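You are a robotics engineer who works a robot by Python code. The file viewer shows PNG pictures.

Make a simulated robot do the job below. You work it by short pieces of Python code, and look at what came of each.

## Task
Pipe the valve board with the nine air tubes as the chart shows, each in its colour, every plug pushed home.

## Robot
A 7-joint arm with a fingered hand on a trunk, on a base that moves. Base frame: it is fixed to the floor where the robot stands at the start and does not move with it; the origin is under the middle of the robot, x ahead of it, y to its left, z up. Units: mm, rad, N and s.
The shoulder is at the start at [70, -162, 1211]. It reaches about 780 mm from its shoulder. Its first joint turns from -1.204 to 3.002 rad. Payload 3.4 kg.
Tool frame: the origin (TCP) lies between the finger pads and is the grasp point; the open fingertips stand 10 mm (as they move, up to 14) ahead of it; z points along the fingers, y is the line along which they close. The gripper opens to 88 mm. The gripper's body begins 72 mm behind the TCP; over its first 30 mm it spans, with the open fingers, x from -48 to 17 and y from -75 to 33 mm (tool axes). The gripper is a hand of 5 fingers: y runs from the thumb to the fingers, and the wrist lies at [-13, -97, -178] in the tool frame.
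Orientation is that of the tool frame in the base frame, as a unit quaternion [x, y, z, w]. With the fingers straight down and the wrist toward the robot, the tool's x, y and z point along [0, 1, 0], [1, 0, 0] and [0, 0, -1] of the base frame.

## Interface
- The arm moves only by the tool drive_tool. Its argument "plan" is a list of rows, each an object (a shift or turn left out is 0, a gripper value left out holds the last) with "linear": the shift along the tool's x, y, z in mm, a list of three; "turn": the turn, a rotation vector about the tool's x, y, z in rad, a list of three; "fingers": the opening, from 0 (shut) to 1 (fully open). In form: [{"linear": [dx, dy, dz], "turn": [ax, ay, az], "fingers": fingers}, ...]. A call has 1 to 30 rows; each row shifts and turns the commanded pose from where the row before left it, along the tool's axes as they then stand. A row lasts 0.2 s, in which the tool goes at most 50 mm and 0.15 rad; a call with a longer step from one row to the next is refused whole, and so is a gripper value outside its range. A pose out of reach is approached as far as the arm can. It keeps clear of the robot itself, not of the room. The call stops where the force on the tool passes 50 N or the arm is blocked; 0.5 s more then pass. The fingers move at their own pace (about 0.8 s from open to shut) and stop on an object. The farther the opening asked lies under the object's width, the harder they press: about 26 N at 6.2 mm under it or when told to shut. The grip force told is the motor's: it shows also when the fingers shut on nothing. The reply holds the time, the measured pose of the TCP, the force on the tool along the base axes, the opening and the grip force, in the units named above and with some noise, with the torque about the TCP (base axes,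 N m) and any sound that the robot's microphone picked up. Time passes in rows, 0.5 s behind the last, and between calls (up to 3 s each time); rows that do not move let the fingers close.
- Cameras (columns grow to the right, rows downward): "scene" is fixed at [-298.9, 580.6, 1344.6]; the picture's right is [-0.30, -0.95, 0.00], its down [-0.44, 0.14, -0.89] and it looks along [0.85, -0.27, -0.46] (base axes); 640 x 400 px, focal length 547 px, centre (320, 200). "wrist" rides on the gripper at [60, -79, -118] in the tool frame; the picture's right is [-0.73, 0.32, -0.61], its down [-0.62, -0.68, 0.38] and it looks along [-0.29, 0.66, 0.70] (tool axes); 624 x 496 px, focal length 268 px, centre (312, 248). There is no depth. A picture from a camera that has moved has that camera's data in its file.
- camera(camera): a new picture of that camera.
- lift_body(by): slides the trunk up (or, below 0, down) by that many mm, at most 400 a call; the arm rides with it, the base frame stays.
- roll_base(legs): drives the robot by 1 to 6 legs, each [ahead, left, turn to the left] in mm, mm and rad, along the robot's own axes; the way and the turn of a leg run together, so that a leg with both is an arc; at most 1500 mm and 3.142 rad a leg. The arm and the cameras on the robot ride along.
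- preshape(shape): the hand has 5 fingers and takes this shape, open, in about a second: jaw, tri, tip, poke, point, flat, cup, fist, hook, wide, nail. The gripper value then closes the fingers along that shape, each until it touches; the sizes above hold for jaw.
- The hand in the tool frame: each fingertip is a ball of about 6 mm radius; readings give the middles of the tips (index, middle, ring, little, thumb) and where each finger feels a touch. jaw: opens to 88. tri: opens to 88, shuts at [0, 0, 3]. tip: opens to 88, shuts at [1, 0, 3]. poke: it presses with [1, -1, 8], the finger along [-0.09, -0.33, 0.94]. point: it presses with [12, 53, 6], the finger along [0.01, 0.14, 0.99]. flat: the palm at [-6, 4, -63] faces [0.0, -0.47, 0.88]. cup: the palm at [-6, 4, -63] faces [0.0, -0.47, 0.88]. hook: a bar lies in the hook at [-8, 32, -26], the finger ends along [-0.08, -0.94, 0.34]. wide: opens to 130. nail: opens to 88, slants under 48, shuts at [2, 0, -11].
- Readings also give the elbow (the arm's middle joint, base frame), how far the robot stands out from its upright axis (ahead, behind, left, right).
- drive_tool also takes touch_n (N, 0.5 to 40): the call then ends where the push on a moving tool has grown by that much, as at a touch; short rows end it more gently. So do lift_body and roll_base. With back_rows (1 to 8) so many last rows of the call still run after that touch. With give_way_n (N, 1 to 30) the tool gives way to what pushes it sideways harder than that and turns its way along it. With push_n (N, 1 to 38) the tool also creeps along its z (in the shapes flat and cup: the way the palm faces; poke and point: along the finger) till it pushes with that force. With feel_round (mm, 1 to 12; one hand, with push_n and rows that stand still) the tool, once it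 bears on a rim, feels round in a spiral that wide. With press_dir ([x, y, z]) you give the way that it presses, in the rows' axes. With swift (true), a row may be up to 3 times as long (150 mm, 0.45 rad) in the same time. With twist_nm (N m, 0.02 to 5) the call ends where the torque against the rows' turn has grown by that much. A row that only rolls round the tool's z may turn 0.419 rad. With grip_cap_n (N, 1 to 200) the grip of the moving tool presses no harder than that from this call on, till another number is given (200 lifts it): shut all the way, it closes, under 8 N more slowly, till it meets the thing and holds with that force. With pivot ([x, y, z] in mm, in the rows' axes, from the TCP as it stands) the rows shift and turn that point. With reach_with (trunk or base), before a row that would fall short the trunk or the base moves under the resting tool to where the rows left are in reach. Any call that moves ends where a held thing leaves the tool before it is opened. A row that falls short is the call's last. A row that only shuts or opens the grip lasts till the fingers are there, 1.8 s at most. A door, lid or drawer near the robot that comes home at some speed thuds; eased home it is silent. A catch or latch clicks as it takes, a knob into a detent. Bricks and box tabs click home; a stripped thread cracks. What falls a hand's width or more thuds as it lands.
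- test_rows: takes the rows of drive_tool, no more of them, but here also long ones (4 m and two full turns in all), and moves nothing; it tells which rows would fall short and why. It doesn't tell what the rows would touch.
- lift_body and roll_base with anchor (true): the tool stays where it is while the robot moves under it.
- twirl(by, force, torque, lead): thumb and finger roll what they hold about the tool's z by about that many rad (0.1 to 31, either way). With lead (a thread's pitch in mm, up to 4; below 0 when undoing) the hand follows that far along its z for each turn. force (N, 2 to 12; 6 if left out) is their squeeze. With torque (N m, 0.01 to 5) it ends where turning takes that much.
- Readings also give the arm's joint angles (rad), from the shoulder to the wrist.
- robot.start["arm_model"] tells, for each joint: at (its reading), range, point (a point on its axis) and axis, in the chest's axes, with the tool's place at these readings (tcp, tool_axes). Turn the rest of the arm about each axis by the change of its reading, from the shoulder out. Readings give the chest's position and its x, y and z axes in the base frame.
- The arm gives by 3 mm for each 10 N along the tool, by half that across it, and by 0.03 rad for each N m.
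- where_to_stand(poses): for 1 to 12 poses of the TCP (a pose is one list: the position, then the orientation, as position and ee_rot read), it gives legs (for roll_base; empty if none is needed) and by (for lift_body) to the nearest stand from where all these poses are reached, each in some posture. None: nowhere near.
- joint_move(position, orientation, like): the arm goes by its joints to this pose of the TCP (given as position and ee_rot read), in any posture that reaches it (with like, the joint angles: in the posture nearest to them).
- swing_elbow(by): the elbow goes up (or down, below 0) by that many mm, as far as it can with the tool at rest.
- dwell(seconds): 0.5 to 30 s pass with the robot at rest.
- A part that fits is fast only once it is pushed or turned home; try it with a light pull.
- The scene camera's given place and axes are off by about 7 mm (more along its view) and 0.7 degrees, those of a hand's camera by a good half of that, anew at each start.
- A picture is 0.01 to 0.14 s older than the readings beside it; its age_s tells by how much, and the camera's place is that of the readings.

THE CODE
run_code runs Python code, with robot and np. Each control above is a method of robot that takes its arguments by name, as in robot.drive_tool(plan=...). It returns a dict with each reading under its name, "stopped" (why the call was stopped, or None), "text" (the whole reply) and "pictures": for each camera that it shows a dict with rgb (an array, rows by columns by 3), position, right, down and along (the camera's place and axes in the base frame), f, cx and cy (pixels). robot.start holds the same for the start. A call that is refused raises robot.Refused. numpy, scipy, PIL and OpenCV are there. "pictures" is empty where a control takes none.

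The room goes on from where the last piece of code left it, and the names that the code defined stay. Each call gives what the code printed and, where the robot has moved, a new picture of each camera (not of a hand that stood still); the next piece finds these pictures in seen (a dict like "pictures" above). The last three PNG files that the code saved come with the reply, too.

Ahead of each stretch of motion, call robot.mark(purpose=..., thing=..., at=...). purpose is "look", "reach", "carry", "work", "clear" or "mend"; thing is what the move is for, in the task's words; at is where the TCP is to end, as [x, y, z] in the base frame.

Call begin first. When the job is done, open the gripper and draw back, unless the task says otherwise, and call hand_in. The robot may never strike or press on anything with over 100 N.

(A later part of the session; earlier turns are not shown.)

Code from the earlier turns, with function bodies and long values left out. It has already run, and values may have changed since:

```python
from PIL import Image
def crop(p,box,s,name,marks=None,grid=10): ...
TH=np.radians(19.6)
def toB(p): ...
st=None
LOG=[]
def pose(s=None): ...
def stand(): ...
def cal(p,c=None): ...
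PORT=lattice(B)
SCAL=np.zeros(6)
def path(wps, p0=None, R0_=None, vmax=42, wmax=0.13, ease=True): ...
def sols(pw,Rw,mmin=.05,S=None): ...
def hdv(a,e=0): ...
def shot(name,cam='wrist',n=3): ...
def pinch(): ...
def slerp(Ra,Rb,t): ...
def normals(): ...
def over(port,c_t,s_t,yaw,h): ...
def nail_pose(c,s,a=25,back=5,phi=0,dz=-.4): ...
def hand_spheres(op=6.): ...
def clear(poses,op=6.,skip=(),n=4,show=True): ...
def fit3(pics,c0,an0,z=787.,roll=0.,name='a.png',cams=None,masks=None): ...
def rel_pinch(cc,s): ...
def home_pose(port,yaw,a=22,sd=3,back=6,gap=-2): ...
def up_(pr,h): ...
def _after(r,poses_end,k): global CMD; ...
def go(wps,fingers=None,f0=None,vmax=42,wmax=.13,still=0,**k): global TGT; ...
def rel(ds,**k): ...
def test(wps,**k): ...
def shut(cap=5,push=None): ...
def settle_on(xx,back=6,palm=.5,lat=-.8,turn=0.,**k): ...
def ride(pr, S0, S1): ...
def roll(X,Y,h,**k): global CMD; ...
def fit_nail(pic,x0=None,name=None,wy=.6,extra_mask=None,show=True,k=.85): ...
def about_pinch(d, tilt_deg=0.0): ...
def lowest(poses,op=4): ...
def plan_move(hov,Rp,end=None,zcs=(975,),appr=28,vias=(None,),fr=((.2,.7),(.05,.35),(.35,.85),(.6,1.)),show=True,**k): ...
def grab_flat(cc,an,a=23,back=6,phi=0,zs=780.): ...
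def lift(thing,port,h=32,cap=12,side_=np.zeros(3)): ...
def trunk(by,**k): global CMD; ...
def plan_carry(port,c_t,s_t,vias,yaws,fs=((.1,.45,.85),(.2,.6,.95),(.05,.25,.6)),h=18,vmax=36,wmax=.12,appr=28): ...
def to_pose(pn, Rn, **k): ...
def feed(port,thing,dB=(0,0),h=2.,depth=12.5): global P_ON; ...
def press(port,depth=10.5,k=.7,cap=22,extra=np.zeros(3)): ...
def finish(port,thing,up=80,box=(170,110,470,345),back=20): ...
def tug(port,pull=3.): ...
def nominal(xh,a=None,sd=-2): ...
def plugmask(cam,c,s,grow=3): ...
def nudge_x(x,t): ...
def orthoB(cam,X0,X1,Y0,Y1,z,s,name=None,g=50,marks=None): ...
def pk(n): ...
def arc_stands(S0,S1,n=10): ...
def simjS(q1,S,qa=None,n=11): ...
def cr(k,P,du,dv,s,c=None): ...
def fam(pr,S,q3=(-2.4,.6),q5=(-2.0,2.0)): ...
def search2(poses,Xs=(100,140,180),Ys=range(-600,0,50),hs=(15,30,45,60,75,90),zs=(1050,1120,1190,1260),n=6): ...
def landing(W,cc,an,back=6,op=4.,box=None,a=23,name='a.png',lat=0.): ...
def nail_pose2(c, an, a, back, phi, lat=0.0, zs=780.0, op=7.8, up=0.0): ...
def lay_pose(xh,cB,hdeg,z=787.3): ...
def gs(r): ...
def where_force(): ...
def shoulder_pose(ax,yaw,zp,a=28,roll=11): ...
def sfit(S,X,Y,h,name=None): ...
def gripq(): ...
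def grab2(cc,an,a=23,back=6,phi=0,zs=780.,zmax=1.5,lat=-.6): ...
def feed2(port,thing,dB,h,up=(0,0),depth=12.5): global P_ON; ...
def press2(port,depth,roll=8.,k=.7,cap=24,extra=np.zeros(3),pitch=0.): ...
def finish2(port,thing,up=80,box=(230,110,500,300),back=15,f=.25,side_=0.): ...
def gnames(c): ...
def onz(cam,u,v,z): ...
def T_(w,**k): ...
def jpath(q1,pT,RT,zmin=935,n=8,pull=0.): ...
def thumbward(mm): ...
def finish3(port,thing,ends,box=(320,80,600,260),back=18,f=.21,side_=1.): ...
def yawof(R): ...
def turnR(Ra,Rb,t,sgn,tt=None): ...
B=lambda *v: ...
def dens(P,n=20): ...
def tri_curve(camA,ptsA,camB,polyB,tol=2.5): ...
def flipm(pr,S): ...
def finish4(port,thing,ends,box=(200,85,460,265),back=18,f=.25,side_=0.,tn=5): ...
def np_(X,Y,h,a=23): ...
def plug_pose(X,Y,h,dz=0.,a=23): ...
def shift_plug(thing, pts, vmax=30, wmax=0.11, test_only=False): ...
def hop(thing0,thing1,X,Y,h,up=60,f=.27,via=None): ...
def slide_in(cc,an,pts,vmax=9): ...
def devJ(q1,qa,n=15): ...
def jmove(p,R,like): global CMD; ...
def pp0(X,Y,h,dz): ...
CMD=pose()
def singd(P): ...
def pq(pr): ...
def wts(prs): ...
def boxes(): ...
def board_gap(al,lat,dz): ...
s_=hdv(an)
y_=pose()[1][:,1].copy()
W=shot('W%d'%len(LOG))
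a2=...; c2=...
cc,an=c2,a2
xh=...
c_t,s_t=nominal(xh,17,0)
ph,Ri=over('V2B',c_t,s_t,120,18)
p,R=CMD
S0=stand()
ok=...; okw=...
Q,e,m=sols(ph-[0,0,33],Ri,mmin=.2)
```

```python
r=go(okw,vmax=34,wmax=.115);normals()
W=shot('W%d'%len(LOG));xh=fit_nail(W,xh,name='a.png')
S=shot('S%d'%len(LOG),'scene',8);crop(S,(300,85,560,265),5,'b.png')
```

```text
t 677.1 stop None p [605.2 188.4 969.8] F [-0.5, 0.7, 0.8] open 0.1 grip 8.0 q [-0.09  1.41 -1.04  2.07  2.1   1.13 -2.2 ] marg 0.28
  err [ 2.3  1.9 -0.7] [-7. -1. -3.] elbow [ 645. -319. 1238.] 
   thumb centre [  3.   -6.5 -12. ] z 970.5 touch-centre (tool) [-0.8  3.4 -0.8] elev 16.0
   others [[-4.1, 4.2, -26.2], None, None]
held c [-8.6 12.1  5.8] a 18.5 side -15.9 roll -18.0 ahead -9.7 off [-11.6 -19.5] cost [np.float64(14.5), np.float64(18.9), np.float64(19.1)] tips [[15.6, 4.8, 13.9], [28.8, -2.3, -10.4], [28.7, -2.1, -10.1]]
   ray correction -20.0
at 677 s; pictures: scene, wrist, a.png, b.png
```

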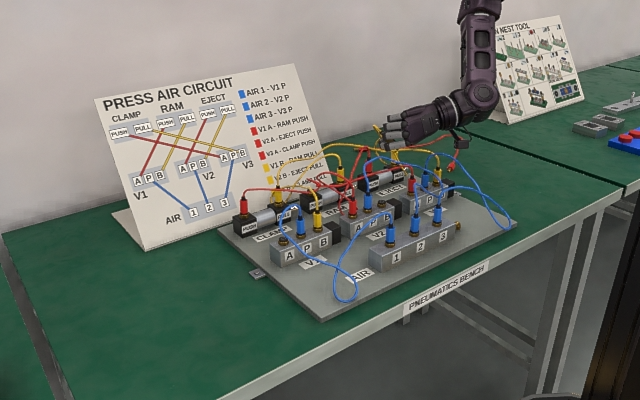

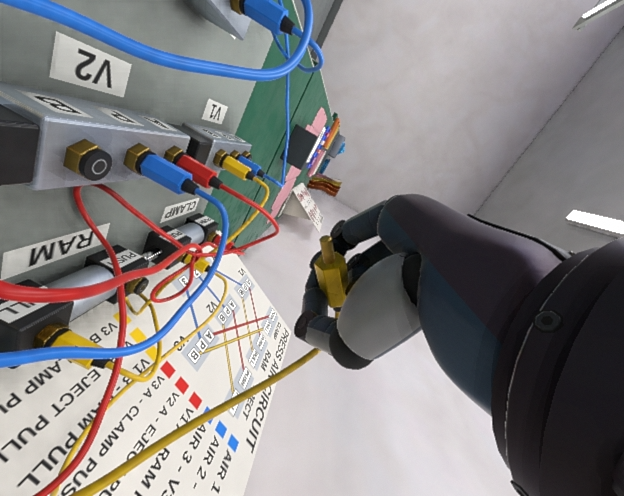

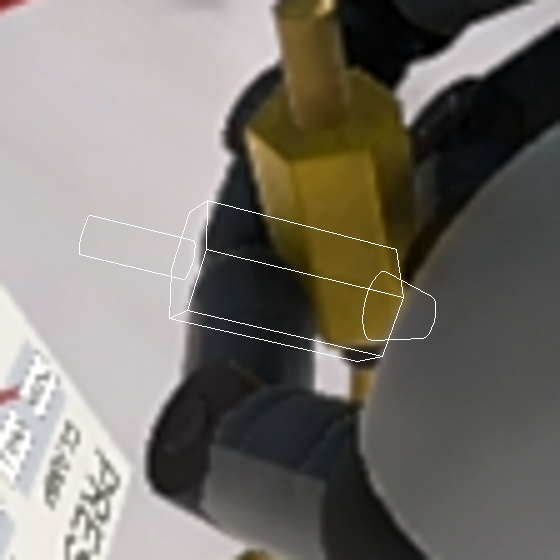

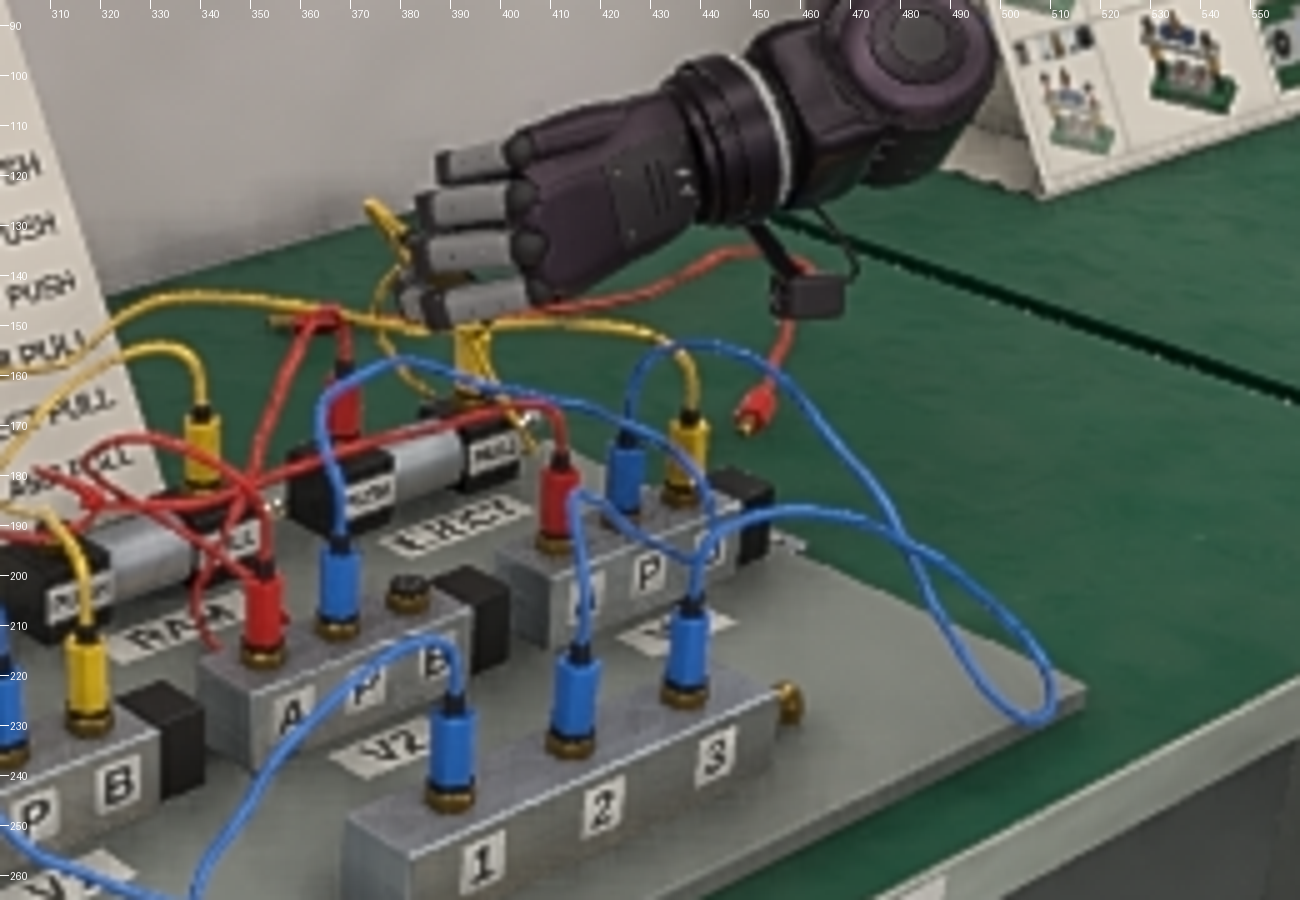

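```python
SC=cal(S,SCAL);print('r2',onz(SC,451,166.5,787),'r1',onz(SC,363,149,787))
crop(S,(355,115,425,185),12,'a.png')
p,R=CMD;okw=None
for X,Y,h in((585,-385,200),(600,-370,195)):
    gs,Rs=nail_pose(B(X,Y,787),hdv(np.radians(h)+TH),3,6);gs=gs+[0,0,6]
    w=[(B(640,-150,985),slerp(R,Rs,.1)),(B(640,-300,950),slerp(R,Rs,.45)),(gs+B(15,10,60),slerp(R,Rs,.9)),(gs,Rs)]
    ok=T_(w,vmax=30,wmax=.1);P=path(w,*CMD,vmax=30,wmax=.1);clear(P,op=0);print(lowest(P,0));print([round(float(fam(pr,stand(),q3=(-2.4,2.4))[0]),2) for pr in P])
    if ok: okw=w;break
```

```text
r2 [ 730.8 -372.6  787. ] r1 [ 957.6 -275.6  787. ]
19 every row is in reach
  clearance [(6.1, 'table', 'ttip', 18), (68.0, 'V3Bboot', 'cam', 0), (70.7, 'V3Pboot', 'cam', 0), (79.5, 'V3B', 'cam', 0)]
[ 927.  935.  942.  978.  980.  974.  969.  963.  969. 9999. 9999. 9999. 9999. 9999. 9999. 9999. 9999. 9999. 9999.]
[0.43, 0.39, 0.37, 0.36, 0.35, 0.37, 0.37, 0.38, 0.31, 0.25, 0.21, 0.24, 0.21, 0.19, 0.33, 0.35, 0.43, 0.49, 0.47]
at 677 s; pictures: scene, wrist, a.png
```

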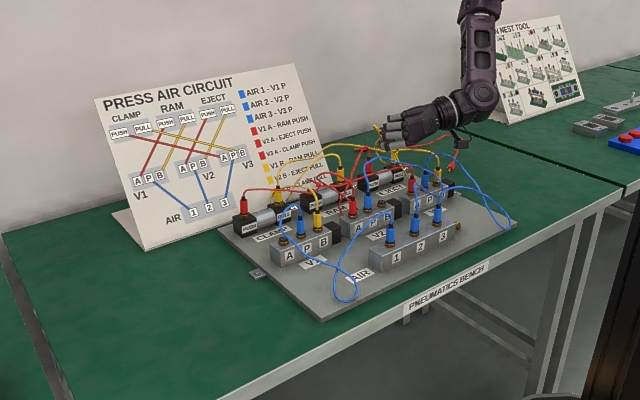

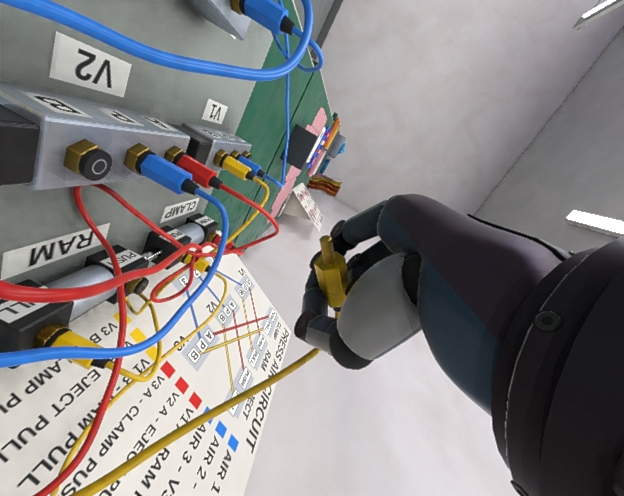

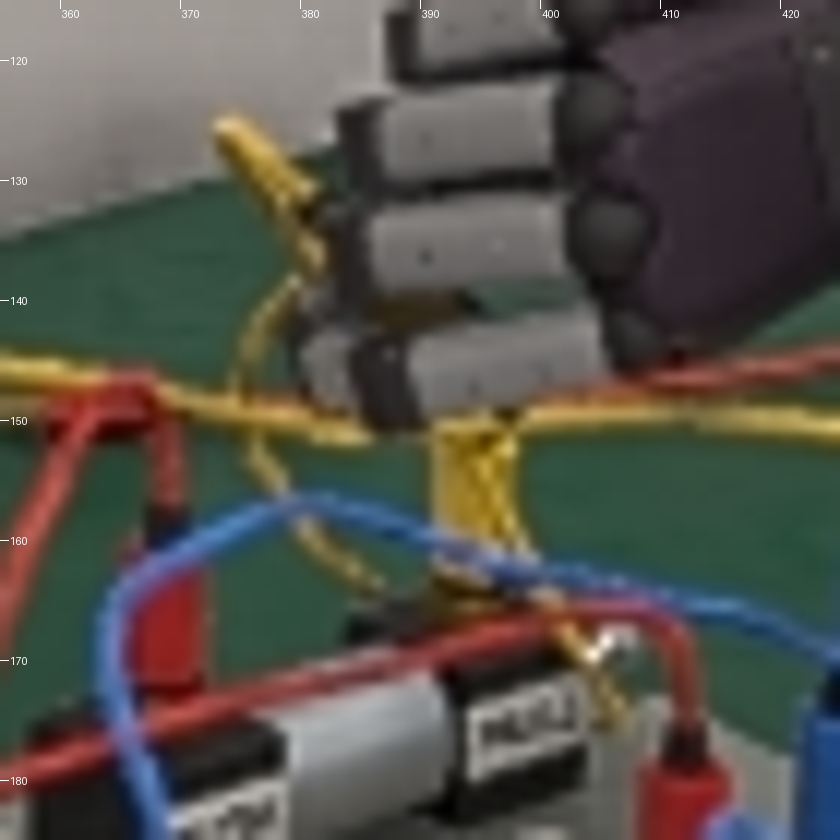

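```python
robot.mark(purpose='mend',thing='yellow air tube, plug for V2 B',at=gs.tolist())
r=go(okw,vmax=30,wmax=.1);normals()
W=shot('W%d'%len(LOG));Image.fromarray(W['rgb']).crop((200,150,520,420)).resize((960,810),Image.BICUBIC).save('a.png')
S=shot('S%d'%len(LOG),'scene',8);crop(S,(350,105,550,225),6,'b.png')
```

```text
t 681.7 stop None p [ 685.6 -162.3  783.7] F [-1.4, 0.9, -0.3] open 0.1 grip 7.9 q [-0.34  1.28 -1.62  1.23  1.12  1.   -0.12] marg 0.41
  err [ 0.4 -1.1  2.2] [-1.  3.  1.] elbow [ 622. -363. 1203.] 
   others [[-4.9, 3.2, -27.1], None, None]
at 682 s; pictures: scene, wrist, a.png, b.png
```

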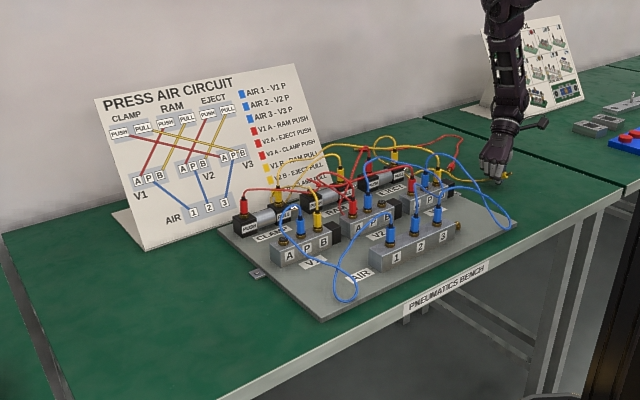

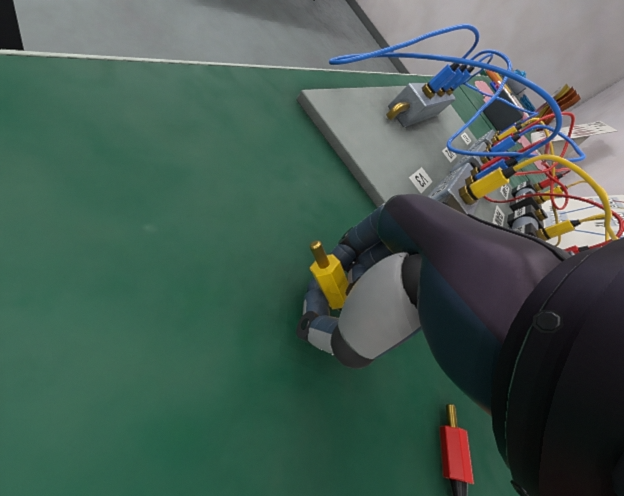

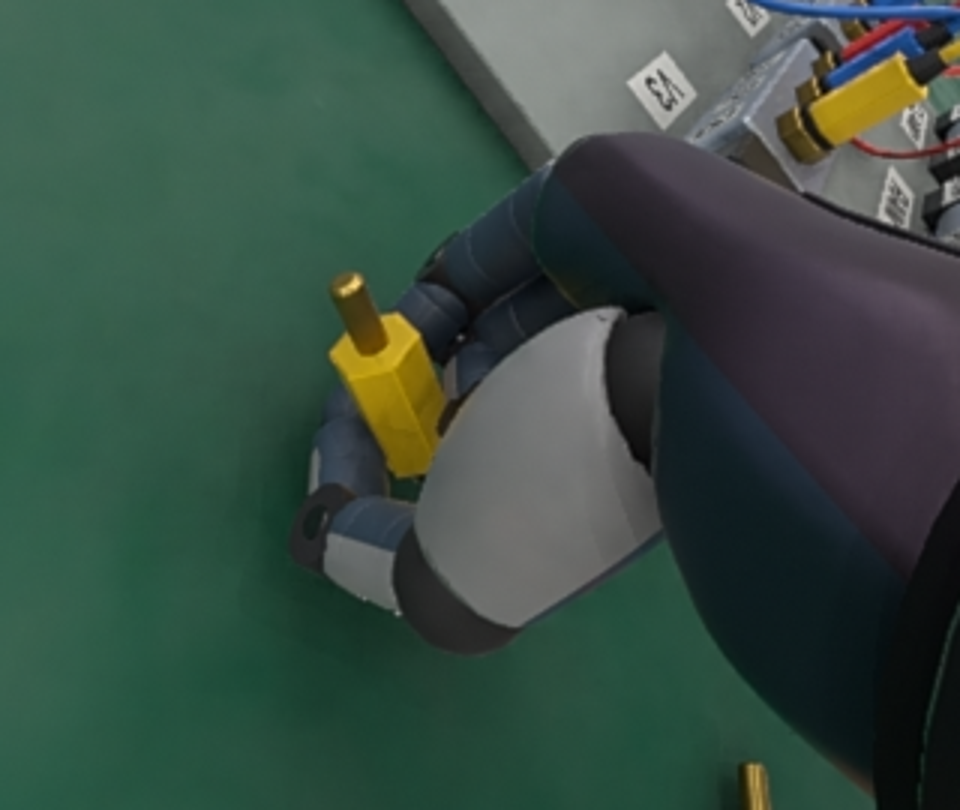

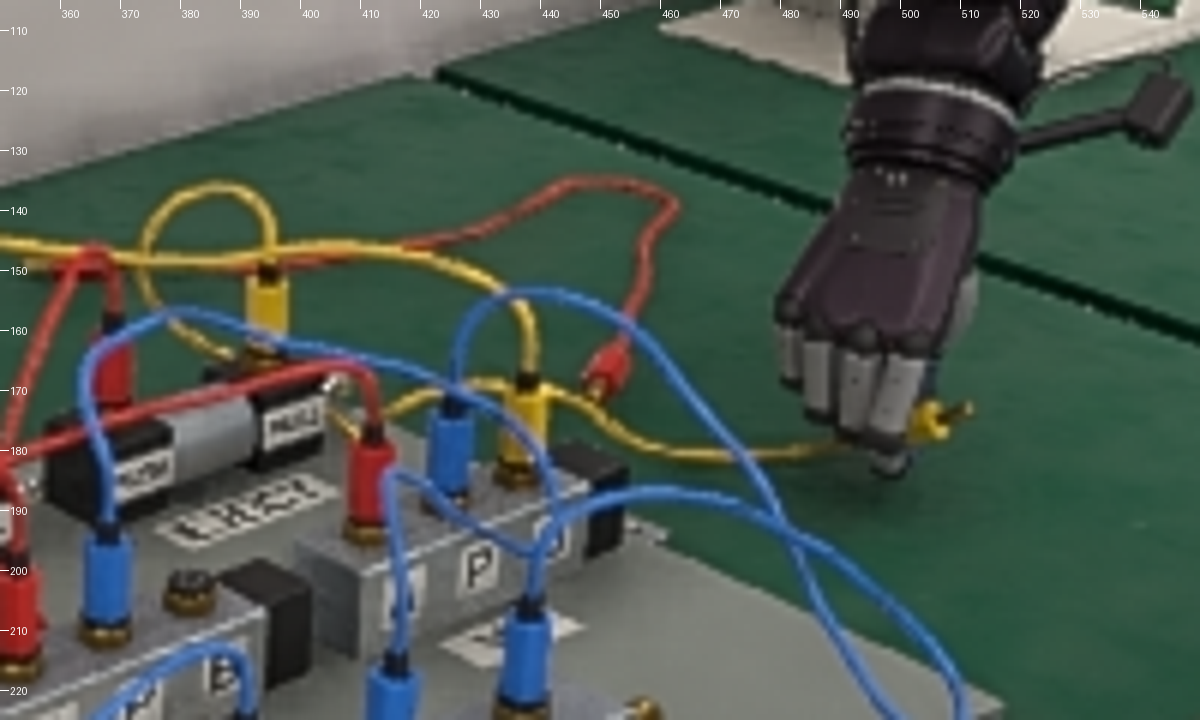

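```python
rel([[0,0,-1],[0,0,-1],[0,0,-1]],fingers=.36);print(st.get('touch'),st.get('heard'))
g,Rp=np_(583,-386,200)
go([(CMD[0]+[0,0,12],CMD[1]),(g+[0,0,32],Rp)],fingers=.27,vmax=14,wmax=.09)
W=shot('W%d'%len(LOG));orthoB(cal(W),510,670,-465,-305,785,5,'a.png',g=20)
S=shot('S%d'%len(LOG),'scene',8);crop(S,(350,105,550,225),6,'b.png')
```

```text
t 682.6 stop None p [ 684.9 -162.8  782.2] F [-1.1, 0.2, 0.1] open 32.7 grip 0.1 q [-0.34  1.28 -1.62  1.23  1.12  1.   -0.12] marg 0.42
  moved [-0.7 -0.5 -1.5] asked [ 0  0 -1] [-0.11, -0.21, 0.49] [1.2, 21.7, -10.9] [1.2, -23.0, -11.0] 
None None
t 684.4 stop None p [ 680.7 -165.4  808.1] F [0.1, 0.4, 0.2] open 23.8 grip 0.1 q [-0.21  1.29 -1.71  1.08  0.74  1.11  0.43] marg 0.31
  err [-0.  -0.2  0.3] [-0. -4. -2.] elbow [ 627. -350. 1203.]
at 684 s; pictures: scene, wrist, a.png, b.png
```

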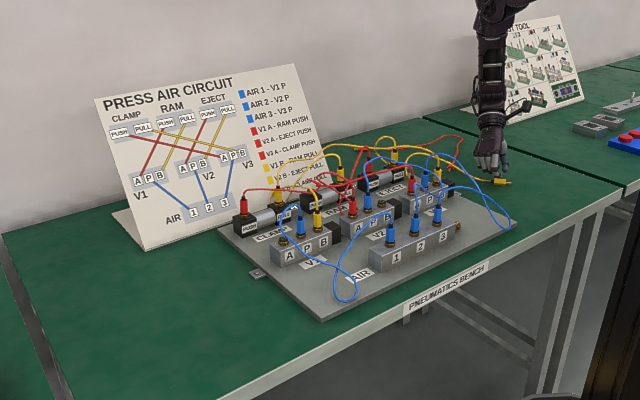

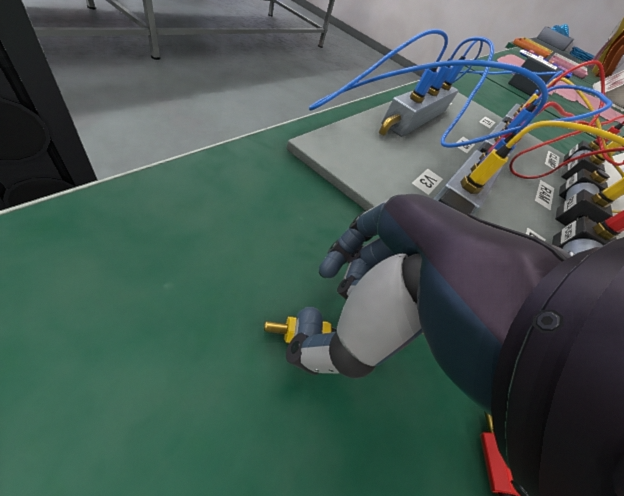

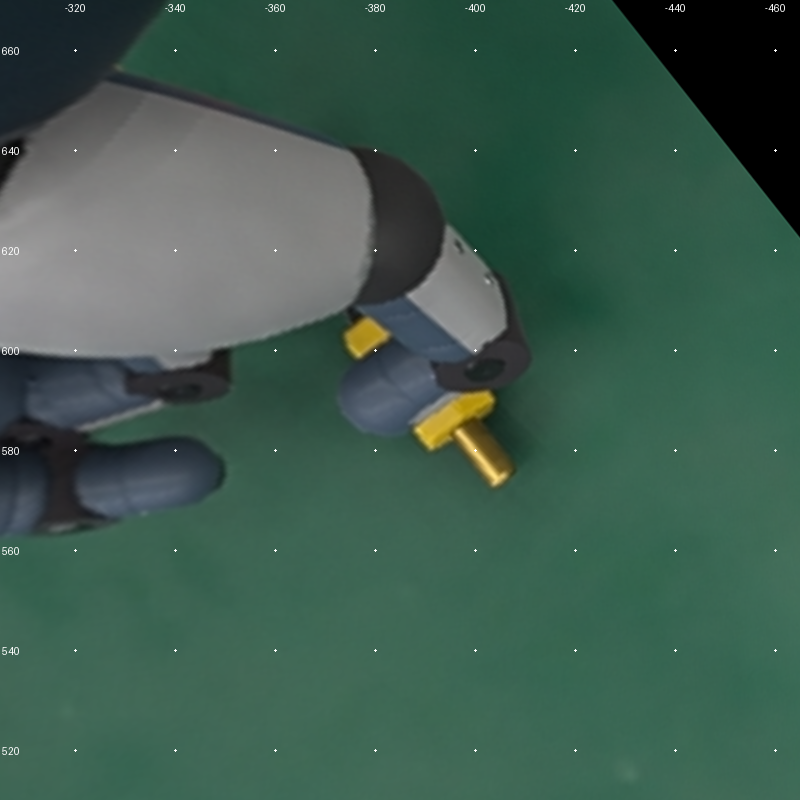

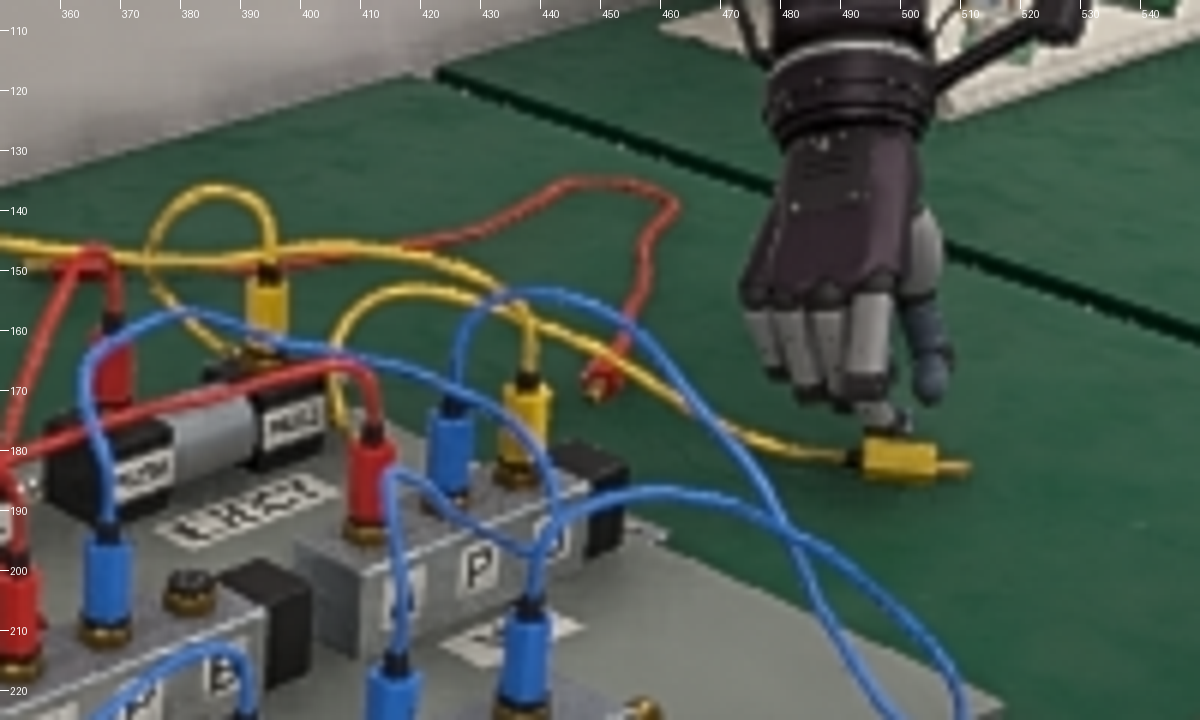

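```python
cc,an=fit3([W],B(595,-389,787),np.radians(217)+TH,name='a.png');c2,a2=sfit(S,595,-389,217);print(toB(cc).round(1),np.degrees(an-TH))
g,Rp=nail_pose(cc,hdv(an),23,6)
w=[(g+[0,0,18],Rp),(g,Rp),(g+[0,0,32],Rp),pp0(640,-450,235,70),pp0(720,-500,250,95)]
T_(w,vmax=30,wmax=.1);print([round(float(fam(pr,stand(),q3=(-2.4,2.4))[0]),2) for pr in w])
for h in(200,215,230):
    print(h,[round(float(fam(pp0(X,Y,h,dz),stand(),q3=(-2.4,2.4))[0]),2) for X,Y,dz in((640,-450,70),(720,-500,95),(790,-480,200),(800,-400,330),(780,-280,400))])
```

```text
lying [ 691.1 -167.6] heading 241.1 cost 22.2
lying [ 695.5 -168.8] heading 240.6 cost 12.4
  bench [ 598.6 -392.3  787. ] 221.0
[ 594.9 -389.7  787. ] 221.50946437614041
13 would fall short: row 11, 12, 13 (row 11: joint 6 at its end (1 is at the shoulder); short by 20.0 mm and 0.052 rad; no clear posture reaches the last
[0.32, 0.26, 0.34, 0.14, -9.0]
200 [-0.03, -9.0, -9.0, -9.0, -9.0]
215 [0.0, -9.0, -9.0, -9.0, -9.0]
230 [0.1, -9.0, -9.0, -9.0, -9.0]
at 684 s; pictures: scene, wrist, a.png
```

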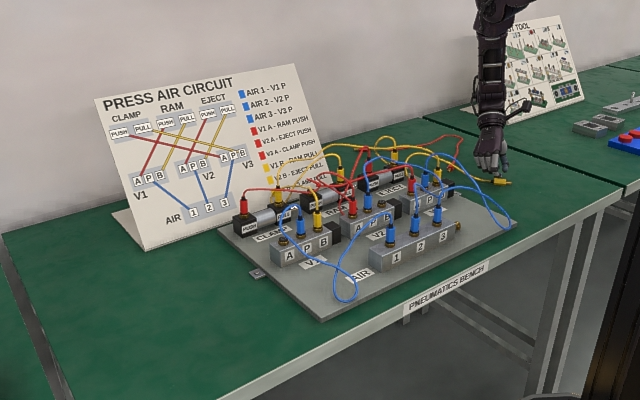

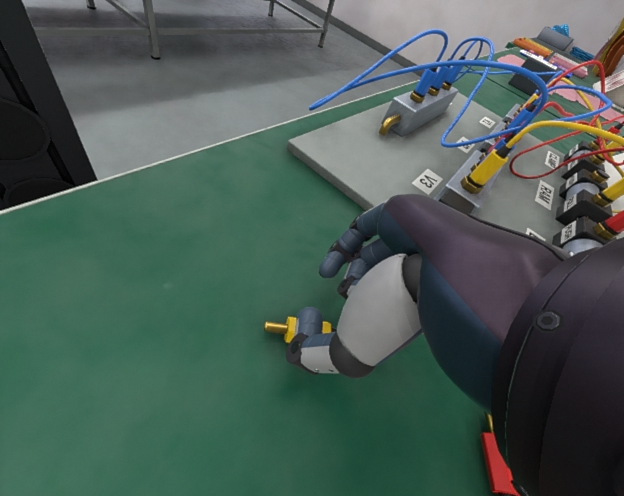

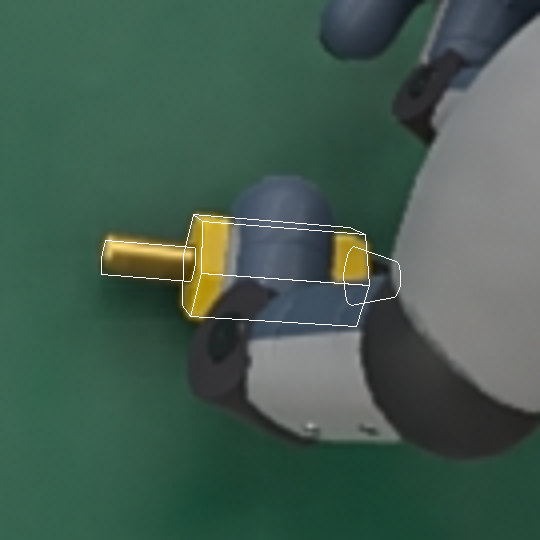

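```python
def hp_(X,Y,z,h,a): return B(X,Y,z),np_(0,0,h,a)[1]
for P_ in((640,-450,835),(710,-485,865),(780,-450,980),(790,-360,1100),(750,-230,1170),(670,-90,1140)):
    print(P_,{(h,a):round(float(fam(hp_(*P_,h,a),stand(),q3=(-2.4,1.))[0]),2) for h in(200,225) for a in(35,50,65,80)})
```

```text
(640, -450, 835) {(200, 35): -9.0, (200, 50): -9.0, (200, 65): -9.0, (200, 80): -9.0, (225, 35): -9.0, (225, 50): -9.0, (225, 65): -9.0, (225, 80): -9.0}
(710, -485, 865) {(200, 35): -9.0, (200, 50): -9.0, (200, 65): -9.0, (200, 80): -9.0, (225, 35): -9.0, (225, 50): -9.0, (225, 65): -9.0, (225, 80): -9.0}
(780, -450, 980) {(200, 35): -9.0, (200, 50): -9.0, (200, 65): -9.0, (200, 80): -9.0, (225, 35): -9.0, (225, 50): -9.0, (225, 65): -9.0, (225, 80): -9.0}
(790, -360, 1100) {(200, 35): -9.0, (200, 50): -9.0, (200, 65): -9.0, (200, 80): -9.0, (225, 35): -9.0, (225, 50): -9.0, (225, 65): -9.0, (225, 80): -9.0}
(750, -230, 1170) {(200, 35): -9.0, (200, 50): -9.0, (200, 65): -9.0, (200, 80): -9.0, (225, 35): -9.0, (225, 50): -9.0, (225, 65): -9.0, (225, 80): -9.0}
(670, -90, 1140) {(200, 35): 0.1, (200, 50): -0.19, (200, 65): -9.0, (200, 80): -9.0, (225, 35): -0.2, (225, 50): -9.0, (225, 65): -9.0, (225, 80): -9.0}
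at 684 s; pictures: none, as the robot has not moved
```

```python
for P_ in((640,-450,835),(710,-485,865),(780,-450,980),(790,-360,1100),(750,-230,1170),(670,-90,1140)):
    print(P_,{(h,a):round(float(fam(hp_(*P_,h,a),stand(),q3=(-2.4,1.))[0]),2) for h in(210,240) for a in(5,-15,-35,-60)})
```

```text
(640, -450, 835) {(210, 5): 0.22, (210, -15): 0.2, (210, -35): 0.16, (210, -60): 0.11, (240, 5): 0.28, (240, -15): 0.19, (240, -35): 0.01, (240, -60): -9.0}
(710, -485, 865) {(210, 5): -9.0, (210, -15): 0.03, (210, -35): 0.07, (210, -60): -9.0, (240, 5): -9.0, (240, -15): -9.0, (240, -35): -9.0, (240, -60): -9.0}
(780, -450, 980) {(210, 5): -9.0, (210, -15): -0.05, (210, -35): 0.16, (210, -60): 0.06, (240, 5): -9.0, (240, -15): -9.0, (240, -35): -9.0, (240, -60): -9.0}
(790, -360, 1100) {(210, 5): -0.15, (210, -15): 0.2, (210, -35): 0.32, (210, -60): 0.26, (240, 5): -9.0, (240, -15): -0.2, (240, -35): -0.14, (240, -60): -9.0}
(750, -230, 1170) {(210, 5): 0.12, (210, -15): 0.28, (210, -35): 0.14, (210, -60): 0.19, (240, 5): -0.15, (240, -15): 0.07, (240, -35): 0.22, (240, -60): 0.25}
(670, -90, 1140) {(210, 5): 0.52, (210, -15): 0.49, (210, -35): 0.26, (210, -60): 0.09, (240, 5): 0.22, (240, -15): 0.48, (240, -35): 0.47, (240, -60): 0.38}
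at 684 s; pictures: none, as the robot has not moved
```

```python
Pk=[(g,Rp),hp_(645,-450,835,222,5),hp_(715,-485,870,215,-20),hp_(780,-450,980,210,-35),hp_(790,-360,1100,210,-35),hp_(750,-230,1160,210,-35),hp_(670,-90,1120,210,-40),(ph+[0,0,85],Ri),(ph-[0,0,33],Ri)]
for S_ in((175,-304,60,1313),(175,-304,45,1313),(175,-304,30,1313),(178,-400,78,1313),(178,-400,60,1313),(178,-380,45,1313),(178,-450,65,1313)):
    print(S_,[round(float(fam(pr,(S_[0],S_[1],np.radians(S_[2]),S_[3]),q3=(-2.4,1.))[0]),2) for pr in Pk])
```

```text
(175, -304, 60, 1313) [0.37, 0.41, 0.26, 0.31, 0.49, 0.56, 0.26, 0.52, 1.01]
(175, -304, 45, 1313) [0.35, 0.43, 0.4, 0.52, 0.67, 0.62, 0.38, 0.63, 0.99]
(175, -304, 30, 1313) [0.23, 0.38, 0.44, 0.54, 0.54, 0.66, 0.54, 0.78, 0.8]
(178, -400, 78, 1313) [0.42, 0.46, 0.17, 0.25, 0.39, 0.35, 0.33, 0.6, 0.99]
(178, -400, 60, 1313) [0.45, 0.6, 0.31, 0.64, 0.61, 0.58, 0.44, 0.73, 0.93]
(178, -380, 45, 1313) [0.38, 0.54, 0.63, 0.75, 0.8, 0.65, 0.54, 0.82, 0.82]
(178, -450, 65, 1313) [0.47, 0.65, 0.33, 0.71, 0.59, 0.61, 0.53, 0.83, 0.81]
at 684 s; pictures: none, as the robot has not moved
```

```python
robot.mark(purpose='mend',thing='yellow air tube, plug for V2 B',at=g.tolist())
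roll(177,-380,48,anchor=True);print(toB(np.array(st['elbow'])).round())
if T_([(g+[0,0,20],Rp),(g,Rp)]+Pk[1:3],vmax=30,wmax=.1):
    go([(g+[0,0,19],Rp)],vmax=12,wmax=.08)
    W=shot('W%d'%len(LOG));cc,an=fit3([W],cc,an,name='b.png');print(toB(cc).round(1),np.degrees(an-TH));landing(W,cc,an,op=7.8)
```

```text
t 689.2 stop None p [ 678.2 -161.2  807.7] F [-0.2, -0.2, -0.1] open 23.9 grip 0.0 q [ 0.75  1.16 -1.84  1.3  -0.42  0.74  1.38] marg 0.68
  stand [ 177.38 -377.69    0.85 1312.1 ] tcp [ 585. -379.  808.]
[ 614. -539. 1200.]
14 every row is in reach
t 691.3 stop None p [ 692.5 -164.7  794.4] F [0.0, -0.5, 0.4] open 23.9 grip 0.1 q [ 0.81  1.01 -1.88  1.08 -0.59  1.    1.24] marg 0.41
  err [ 0.5 -0.5 -0.4] [-1.  3.  2.] elbow [ 617. -497. 1178.] 
lying [ 692.1 -169.4] heading 238.5 cost 19.4
[ 595.2 -391.7  787. ] 218.8999523743498
at 691 s; pictures: scene, wrist, b.png, a.png
```

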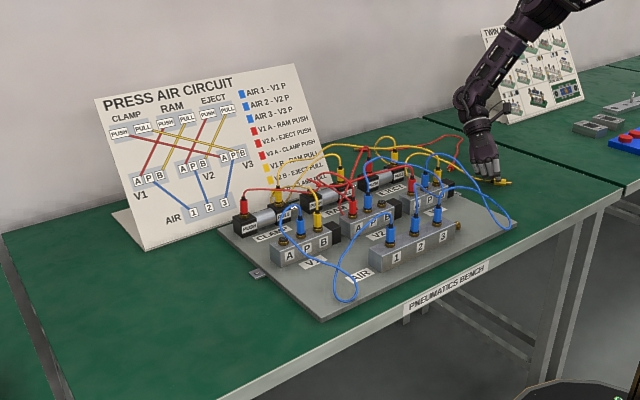

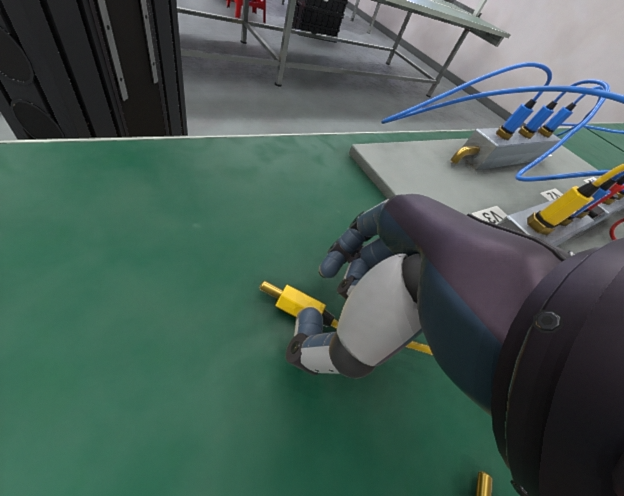

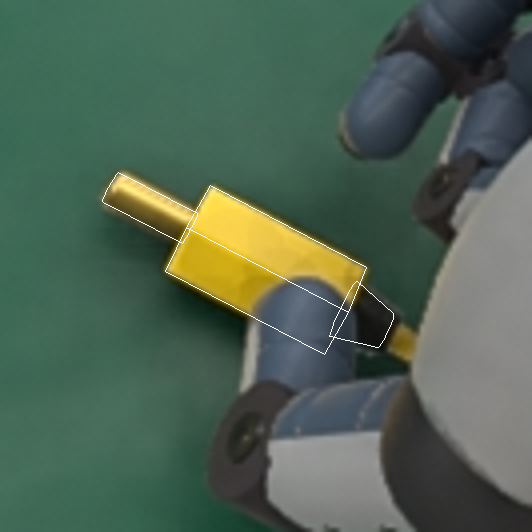

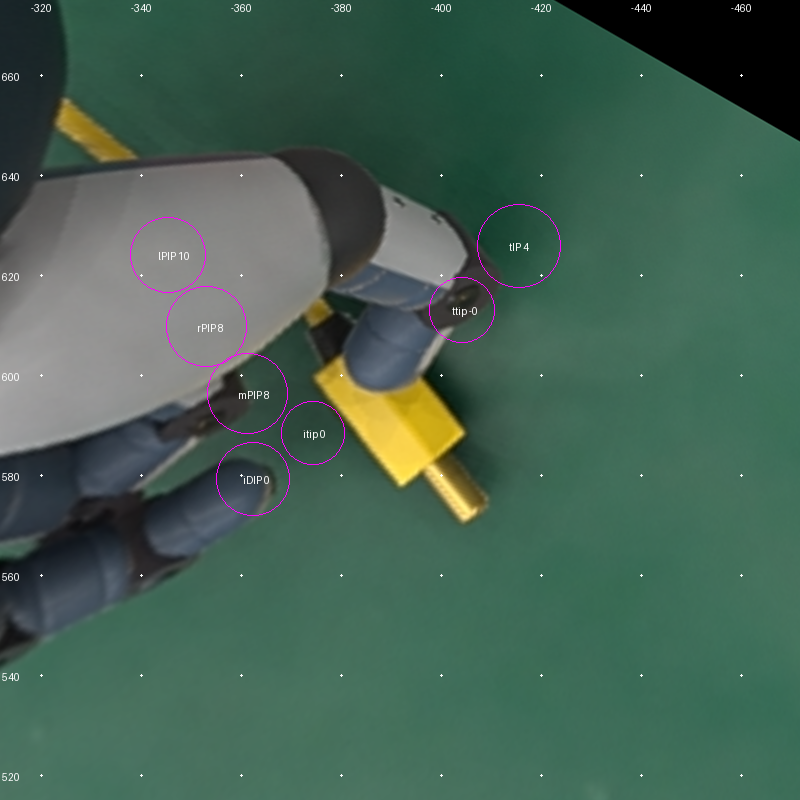

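```python
ok=grab2(cc,an);print(ok,pinch())
if ok or pinch()[2]<788.2:
    xh=lift('yellow air tube, plug for V2 B','V2B',side_=B(3,-8,0));print(gripq(),xh)
    S=shot('S%d'%len(LOG),'scene',8);crop(S,(350,105,550,225),6,'b.png')
```

```text
t 692.4 stop None p [ 692.3 -165.9  777.4] F [0.2, 0.7, -0.3] open 23.9 grip 0.0 q [ 0.75  0.97 -1.86  0.99 -0.54  1.    1.21] marg 0.42
  err [-1.3  0.5  0.6] [-5.  1. -6.] elbow [ 610. -491. 1164.] 
pinch along -5.6 lat 1.2 up 0.9 tips z [np.float64(788.4), np.float64(787.5)]
t 693.1 stop None p [ 693.  -166.6  775.6] F [-0.6, -0.1, 2.1] open 23.8 grip 0.0 q [ 0.75  0.96 -1.86  0.98 -0.53  1.    1.21] marg 0.41
pinch along -5.4 lat 0.2 up -0.1 tips z [np.float64(786.6), np.float64(787.1)]
[None, None, None, None, [-1.3, -18.1, -4.7]]
t 694.8 stop None p [ 692.8 -166.7  775.1] F [0.2, -0.7, 3.9] open 11.5 grip 5.2 q [ 0.75  0.96 -1.86  0.98 -0.53  1.    1.21] marg 0.41
   [2.7, 10.4, -11.2] [2.2, -14.1, -11.3]
   index centre [  2.7  10.4 -11.2] z 786.4 touch-centre (tool) [ 0.1 -3.6  0.4] elev -5.0
   thumb centre [  2.2 -14.1 -11.3] z 786.4 touch-centre (tool) [-0.3  4.5  2.4] elev -27.0
sum of normals -32.25590399436788
False [ 695.49 -165.81  786.41]
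t 696.3 stop None p [ 698.  -171.4  804.9] F [-0.5, -0.6, 0.4] open 9.2 grip 5.0 q [ 0.82  1.07 -1.87  1.14 -0.58  0.98  1.27] marg 0.43
  moved [ 5.2 -4.7 29.8] asked [ 5.5 -6.5 32. ]  [3.0, 8.8, -11.3] [2.0, -13.0, -11.1] 
   index centre [  3.    8.8 -11.3] z 816.4 touch-centre (tool) [-0.5 -4.2 -0.3] elev 1.0
   thumb centre [  2.  -13.  -11.1] z 815.9 touch-centre (tool) [-1.1  4.1  0.5] elev -12.0
held c [ 7.8 -1.1 -9.2] a 23.1 side 0.1 roll 16.0 ahead 5.7 off [-0.7  0.3] cost [np.float64(11.5), np.float64(11.5), np.float64(11.5), np.float64(20.3)] tips [[32.2, -1.0, 1.2], [32.2, -1.0, 1.2], [32.2, -1.1, 1.2]]
   ray correction 0.6
-10.991993446858764 [ 7.57 -0.78 -8.76  0.4   0.    0.27]
at 696 s; pictures: scene, wrist, a.png, b.png
```

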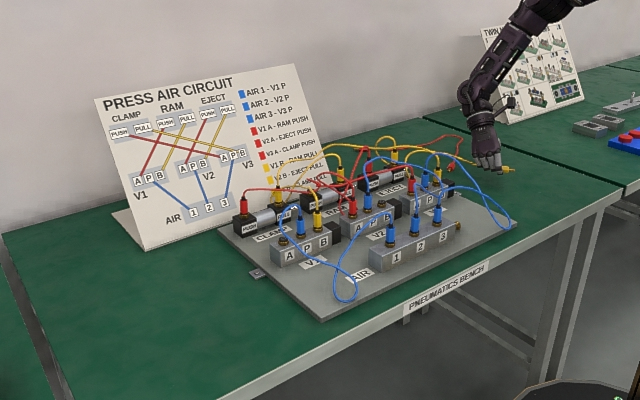

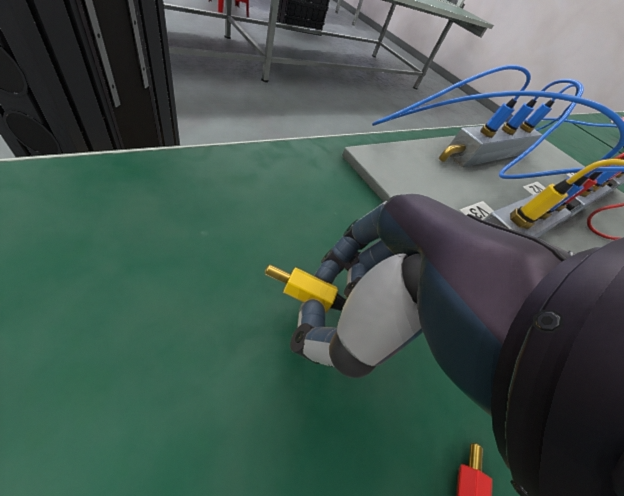

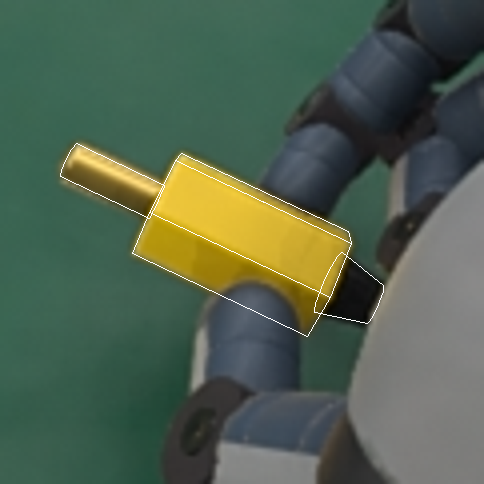

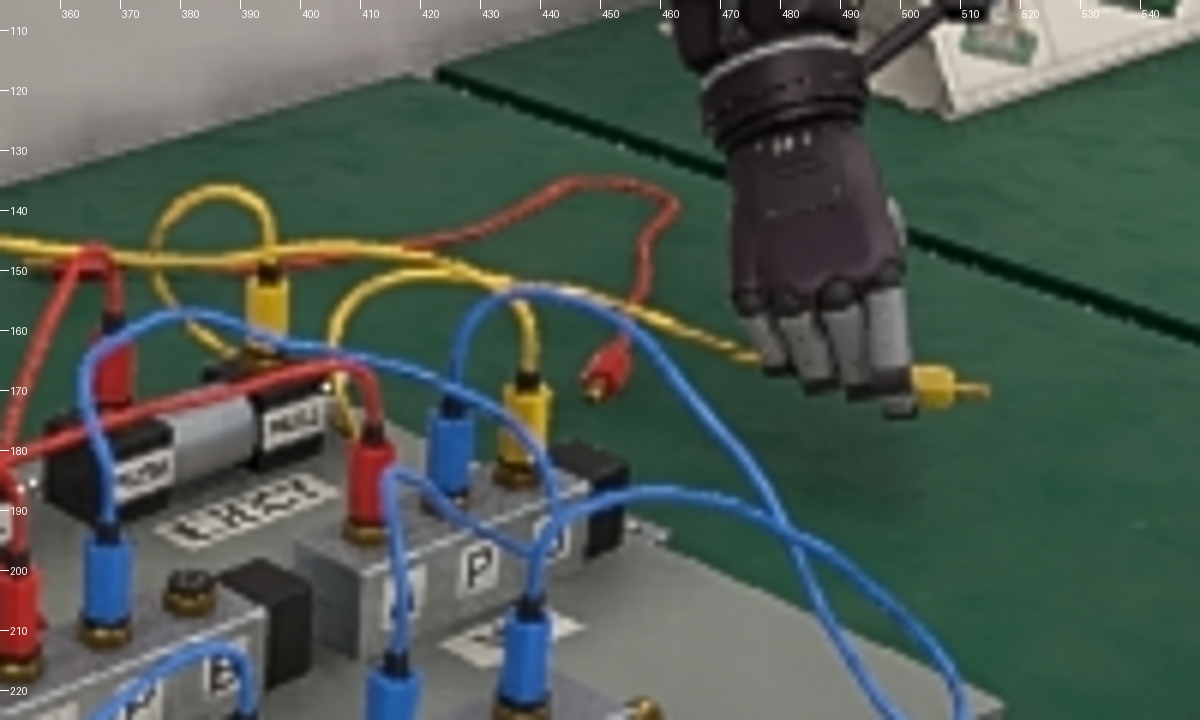

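```python
robot.mark(purpose='carry',thing='yellow air tube, plug for V2 B',at=(PORT['V2B']+[0,0,20]).tolist())
okw=None
for h,a in((245,5),(238,0),(232,-5),(225,-10),(218,-15)):
    w=[hp_(655,-465,830,(219+h)/2,(23+a)/2),hp_(735,-515,850,h,a)]
    mg=[round(float(fam(pr,stand(),q3=(-2.4,1.))[0]),2) for pr in w];print(h,a,mg)
    if min(mg)>.15 and T_(w,vmax=20,wmax=.08): okw=w;break
if okw:
    go(okw,vmax=20,wmax=.08,touch_n=2.5);normals()
    W=shot('W%d'%len(LOG));xh=fit_nail(W,xh,name='a.png')
    S=shot('S%d'%len(LOG),'scene',8);crop(S,(350,105,550,225),6,'b.png')
```

```text
245 5 [0.31, -9.0]
238 0 [0.35, -0.12]
232 -5 [0.4, 0.06]
225 -10 [0.47, 0.2]
11 every row is in reach
t 704.1 stop None p [ 866.6 -239.7  851.4] F [0.3, -0.1, 0.0] open 9.0 grip 5.2 q [ 0.56  1.28 -1.61  0.77 -0.24  1.18  0.36] marg 0.23
  err [ 1.4 -1.1  1.4] [7. 1. 4.] elbow [ 603. -577. 1213.] 
   index centre [  3.    8.8 -11.3] z 862.0 touch-centre (tool) [ 0.8 -3.7 -0.5] elev 5.0
   thumb centre [  2.  -13.  -11.1] z 861.9 touch-centre (tool) [-0.4  3.5  0.9] elev -13.0
held c [  8.   -1.6 -10. ] a 16.8 side -1.3 roll 13.0 ahead 5.6 off [-0.3  0.5] cost [np.float64(13.2), np.float64(13.2), np.float64(20.8)] tips [[33.4, -2.2, -2.4], [33.4, -2.2, -2.4], [33.5, -2.4, -2.5]]
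   ray correction 0.9
at 704 s; pictures: scene, wrist, a.png, b.png
```

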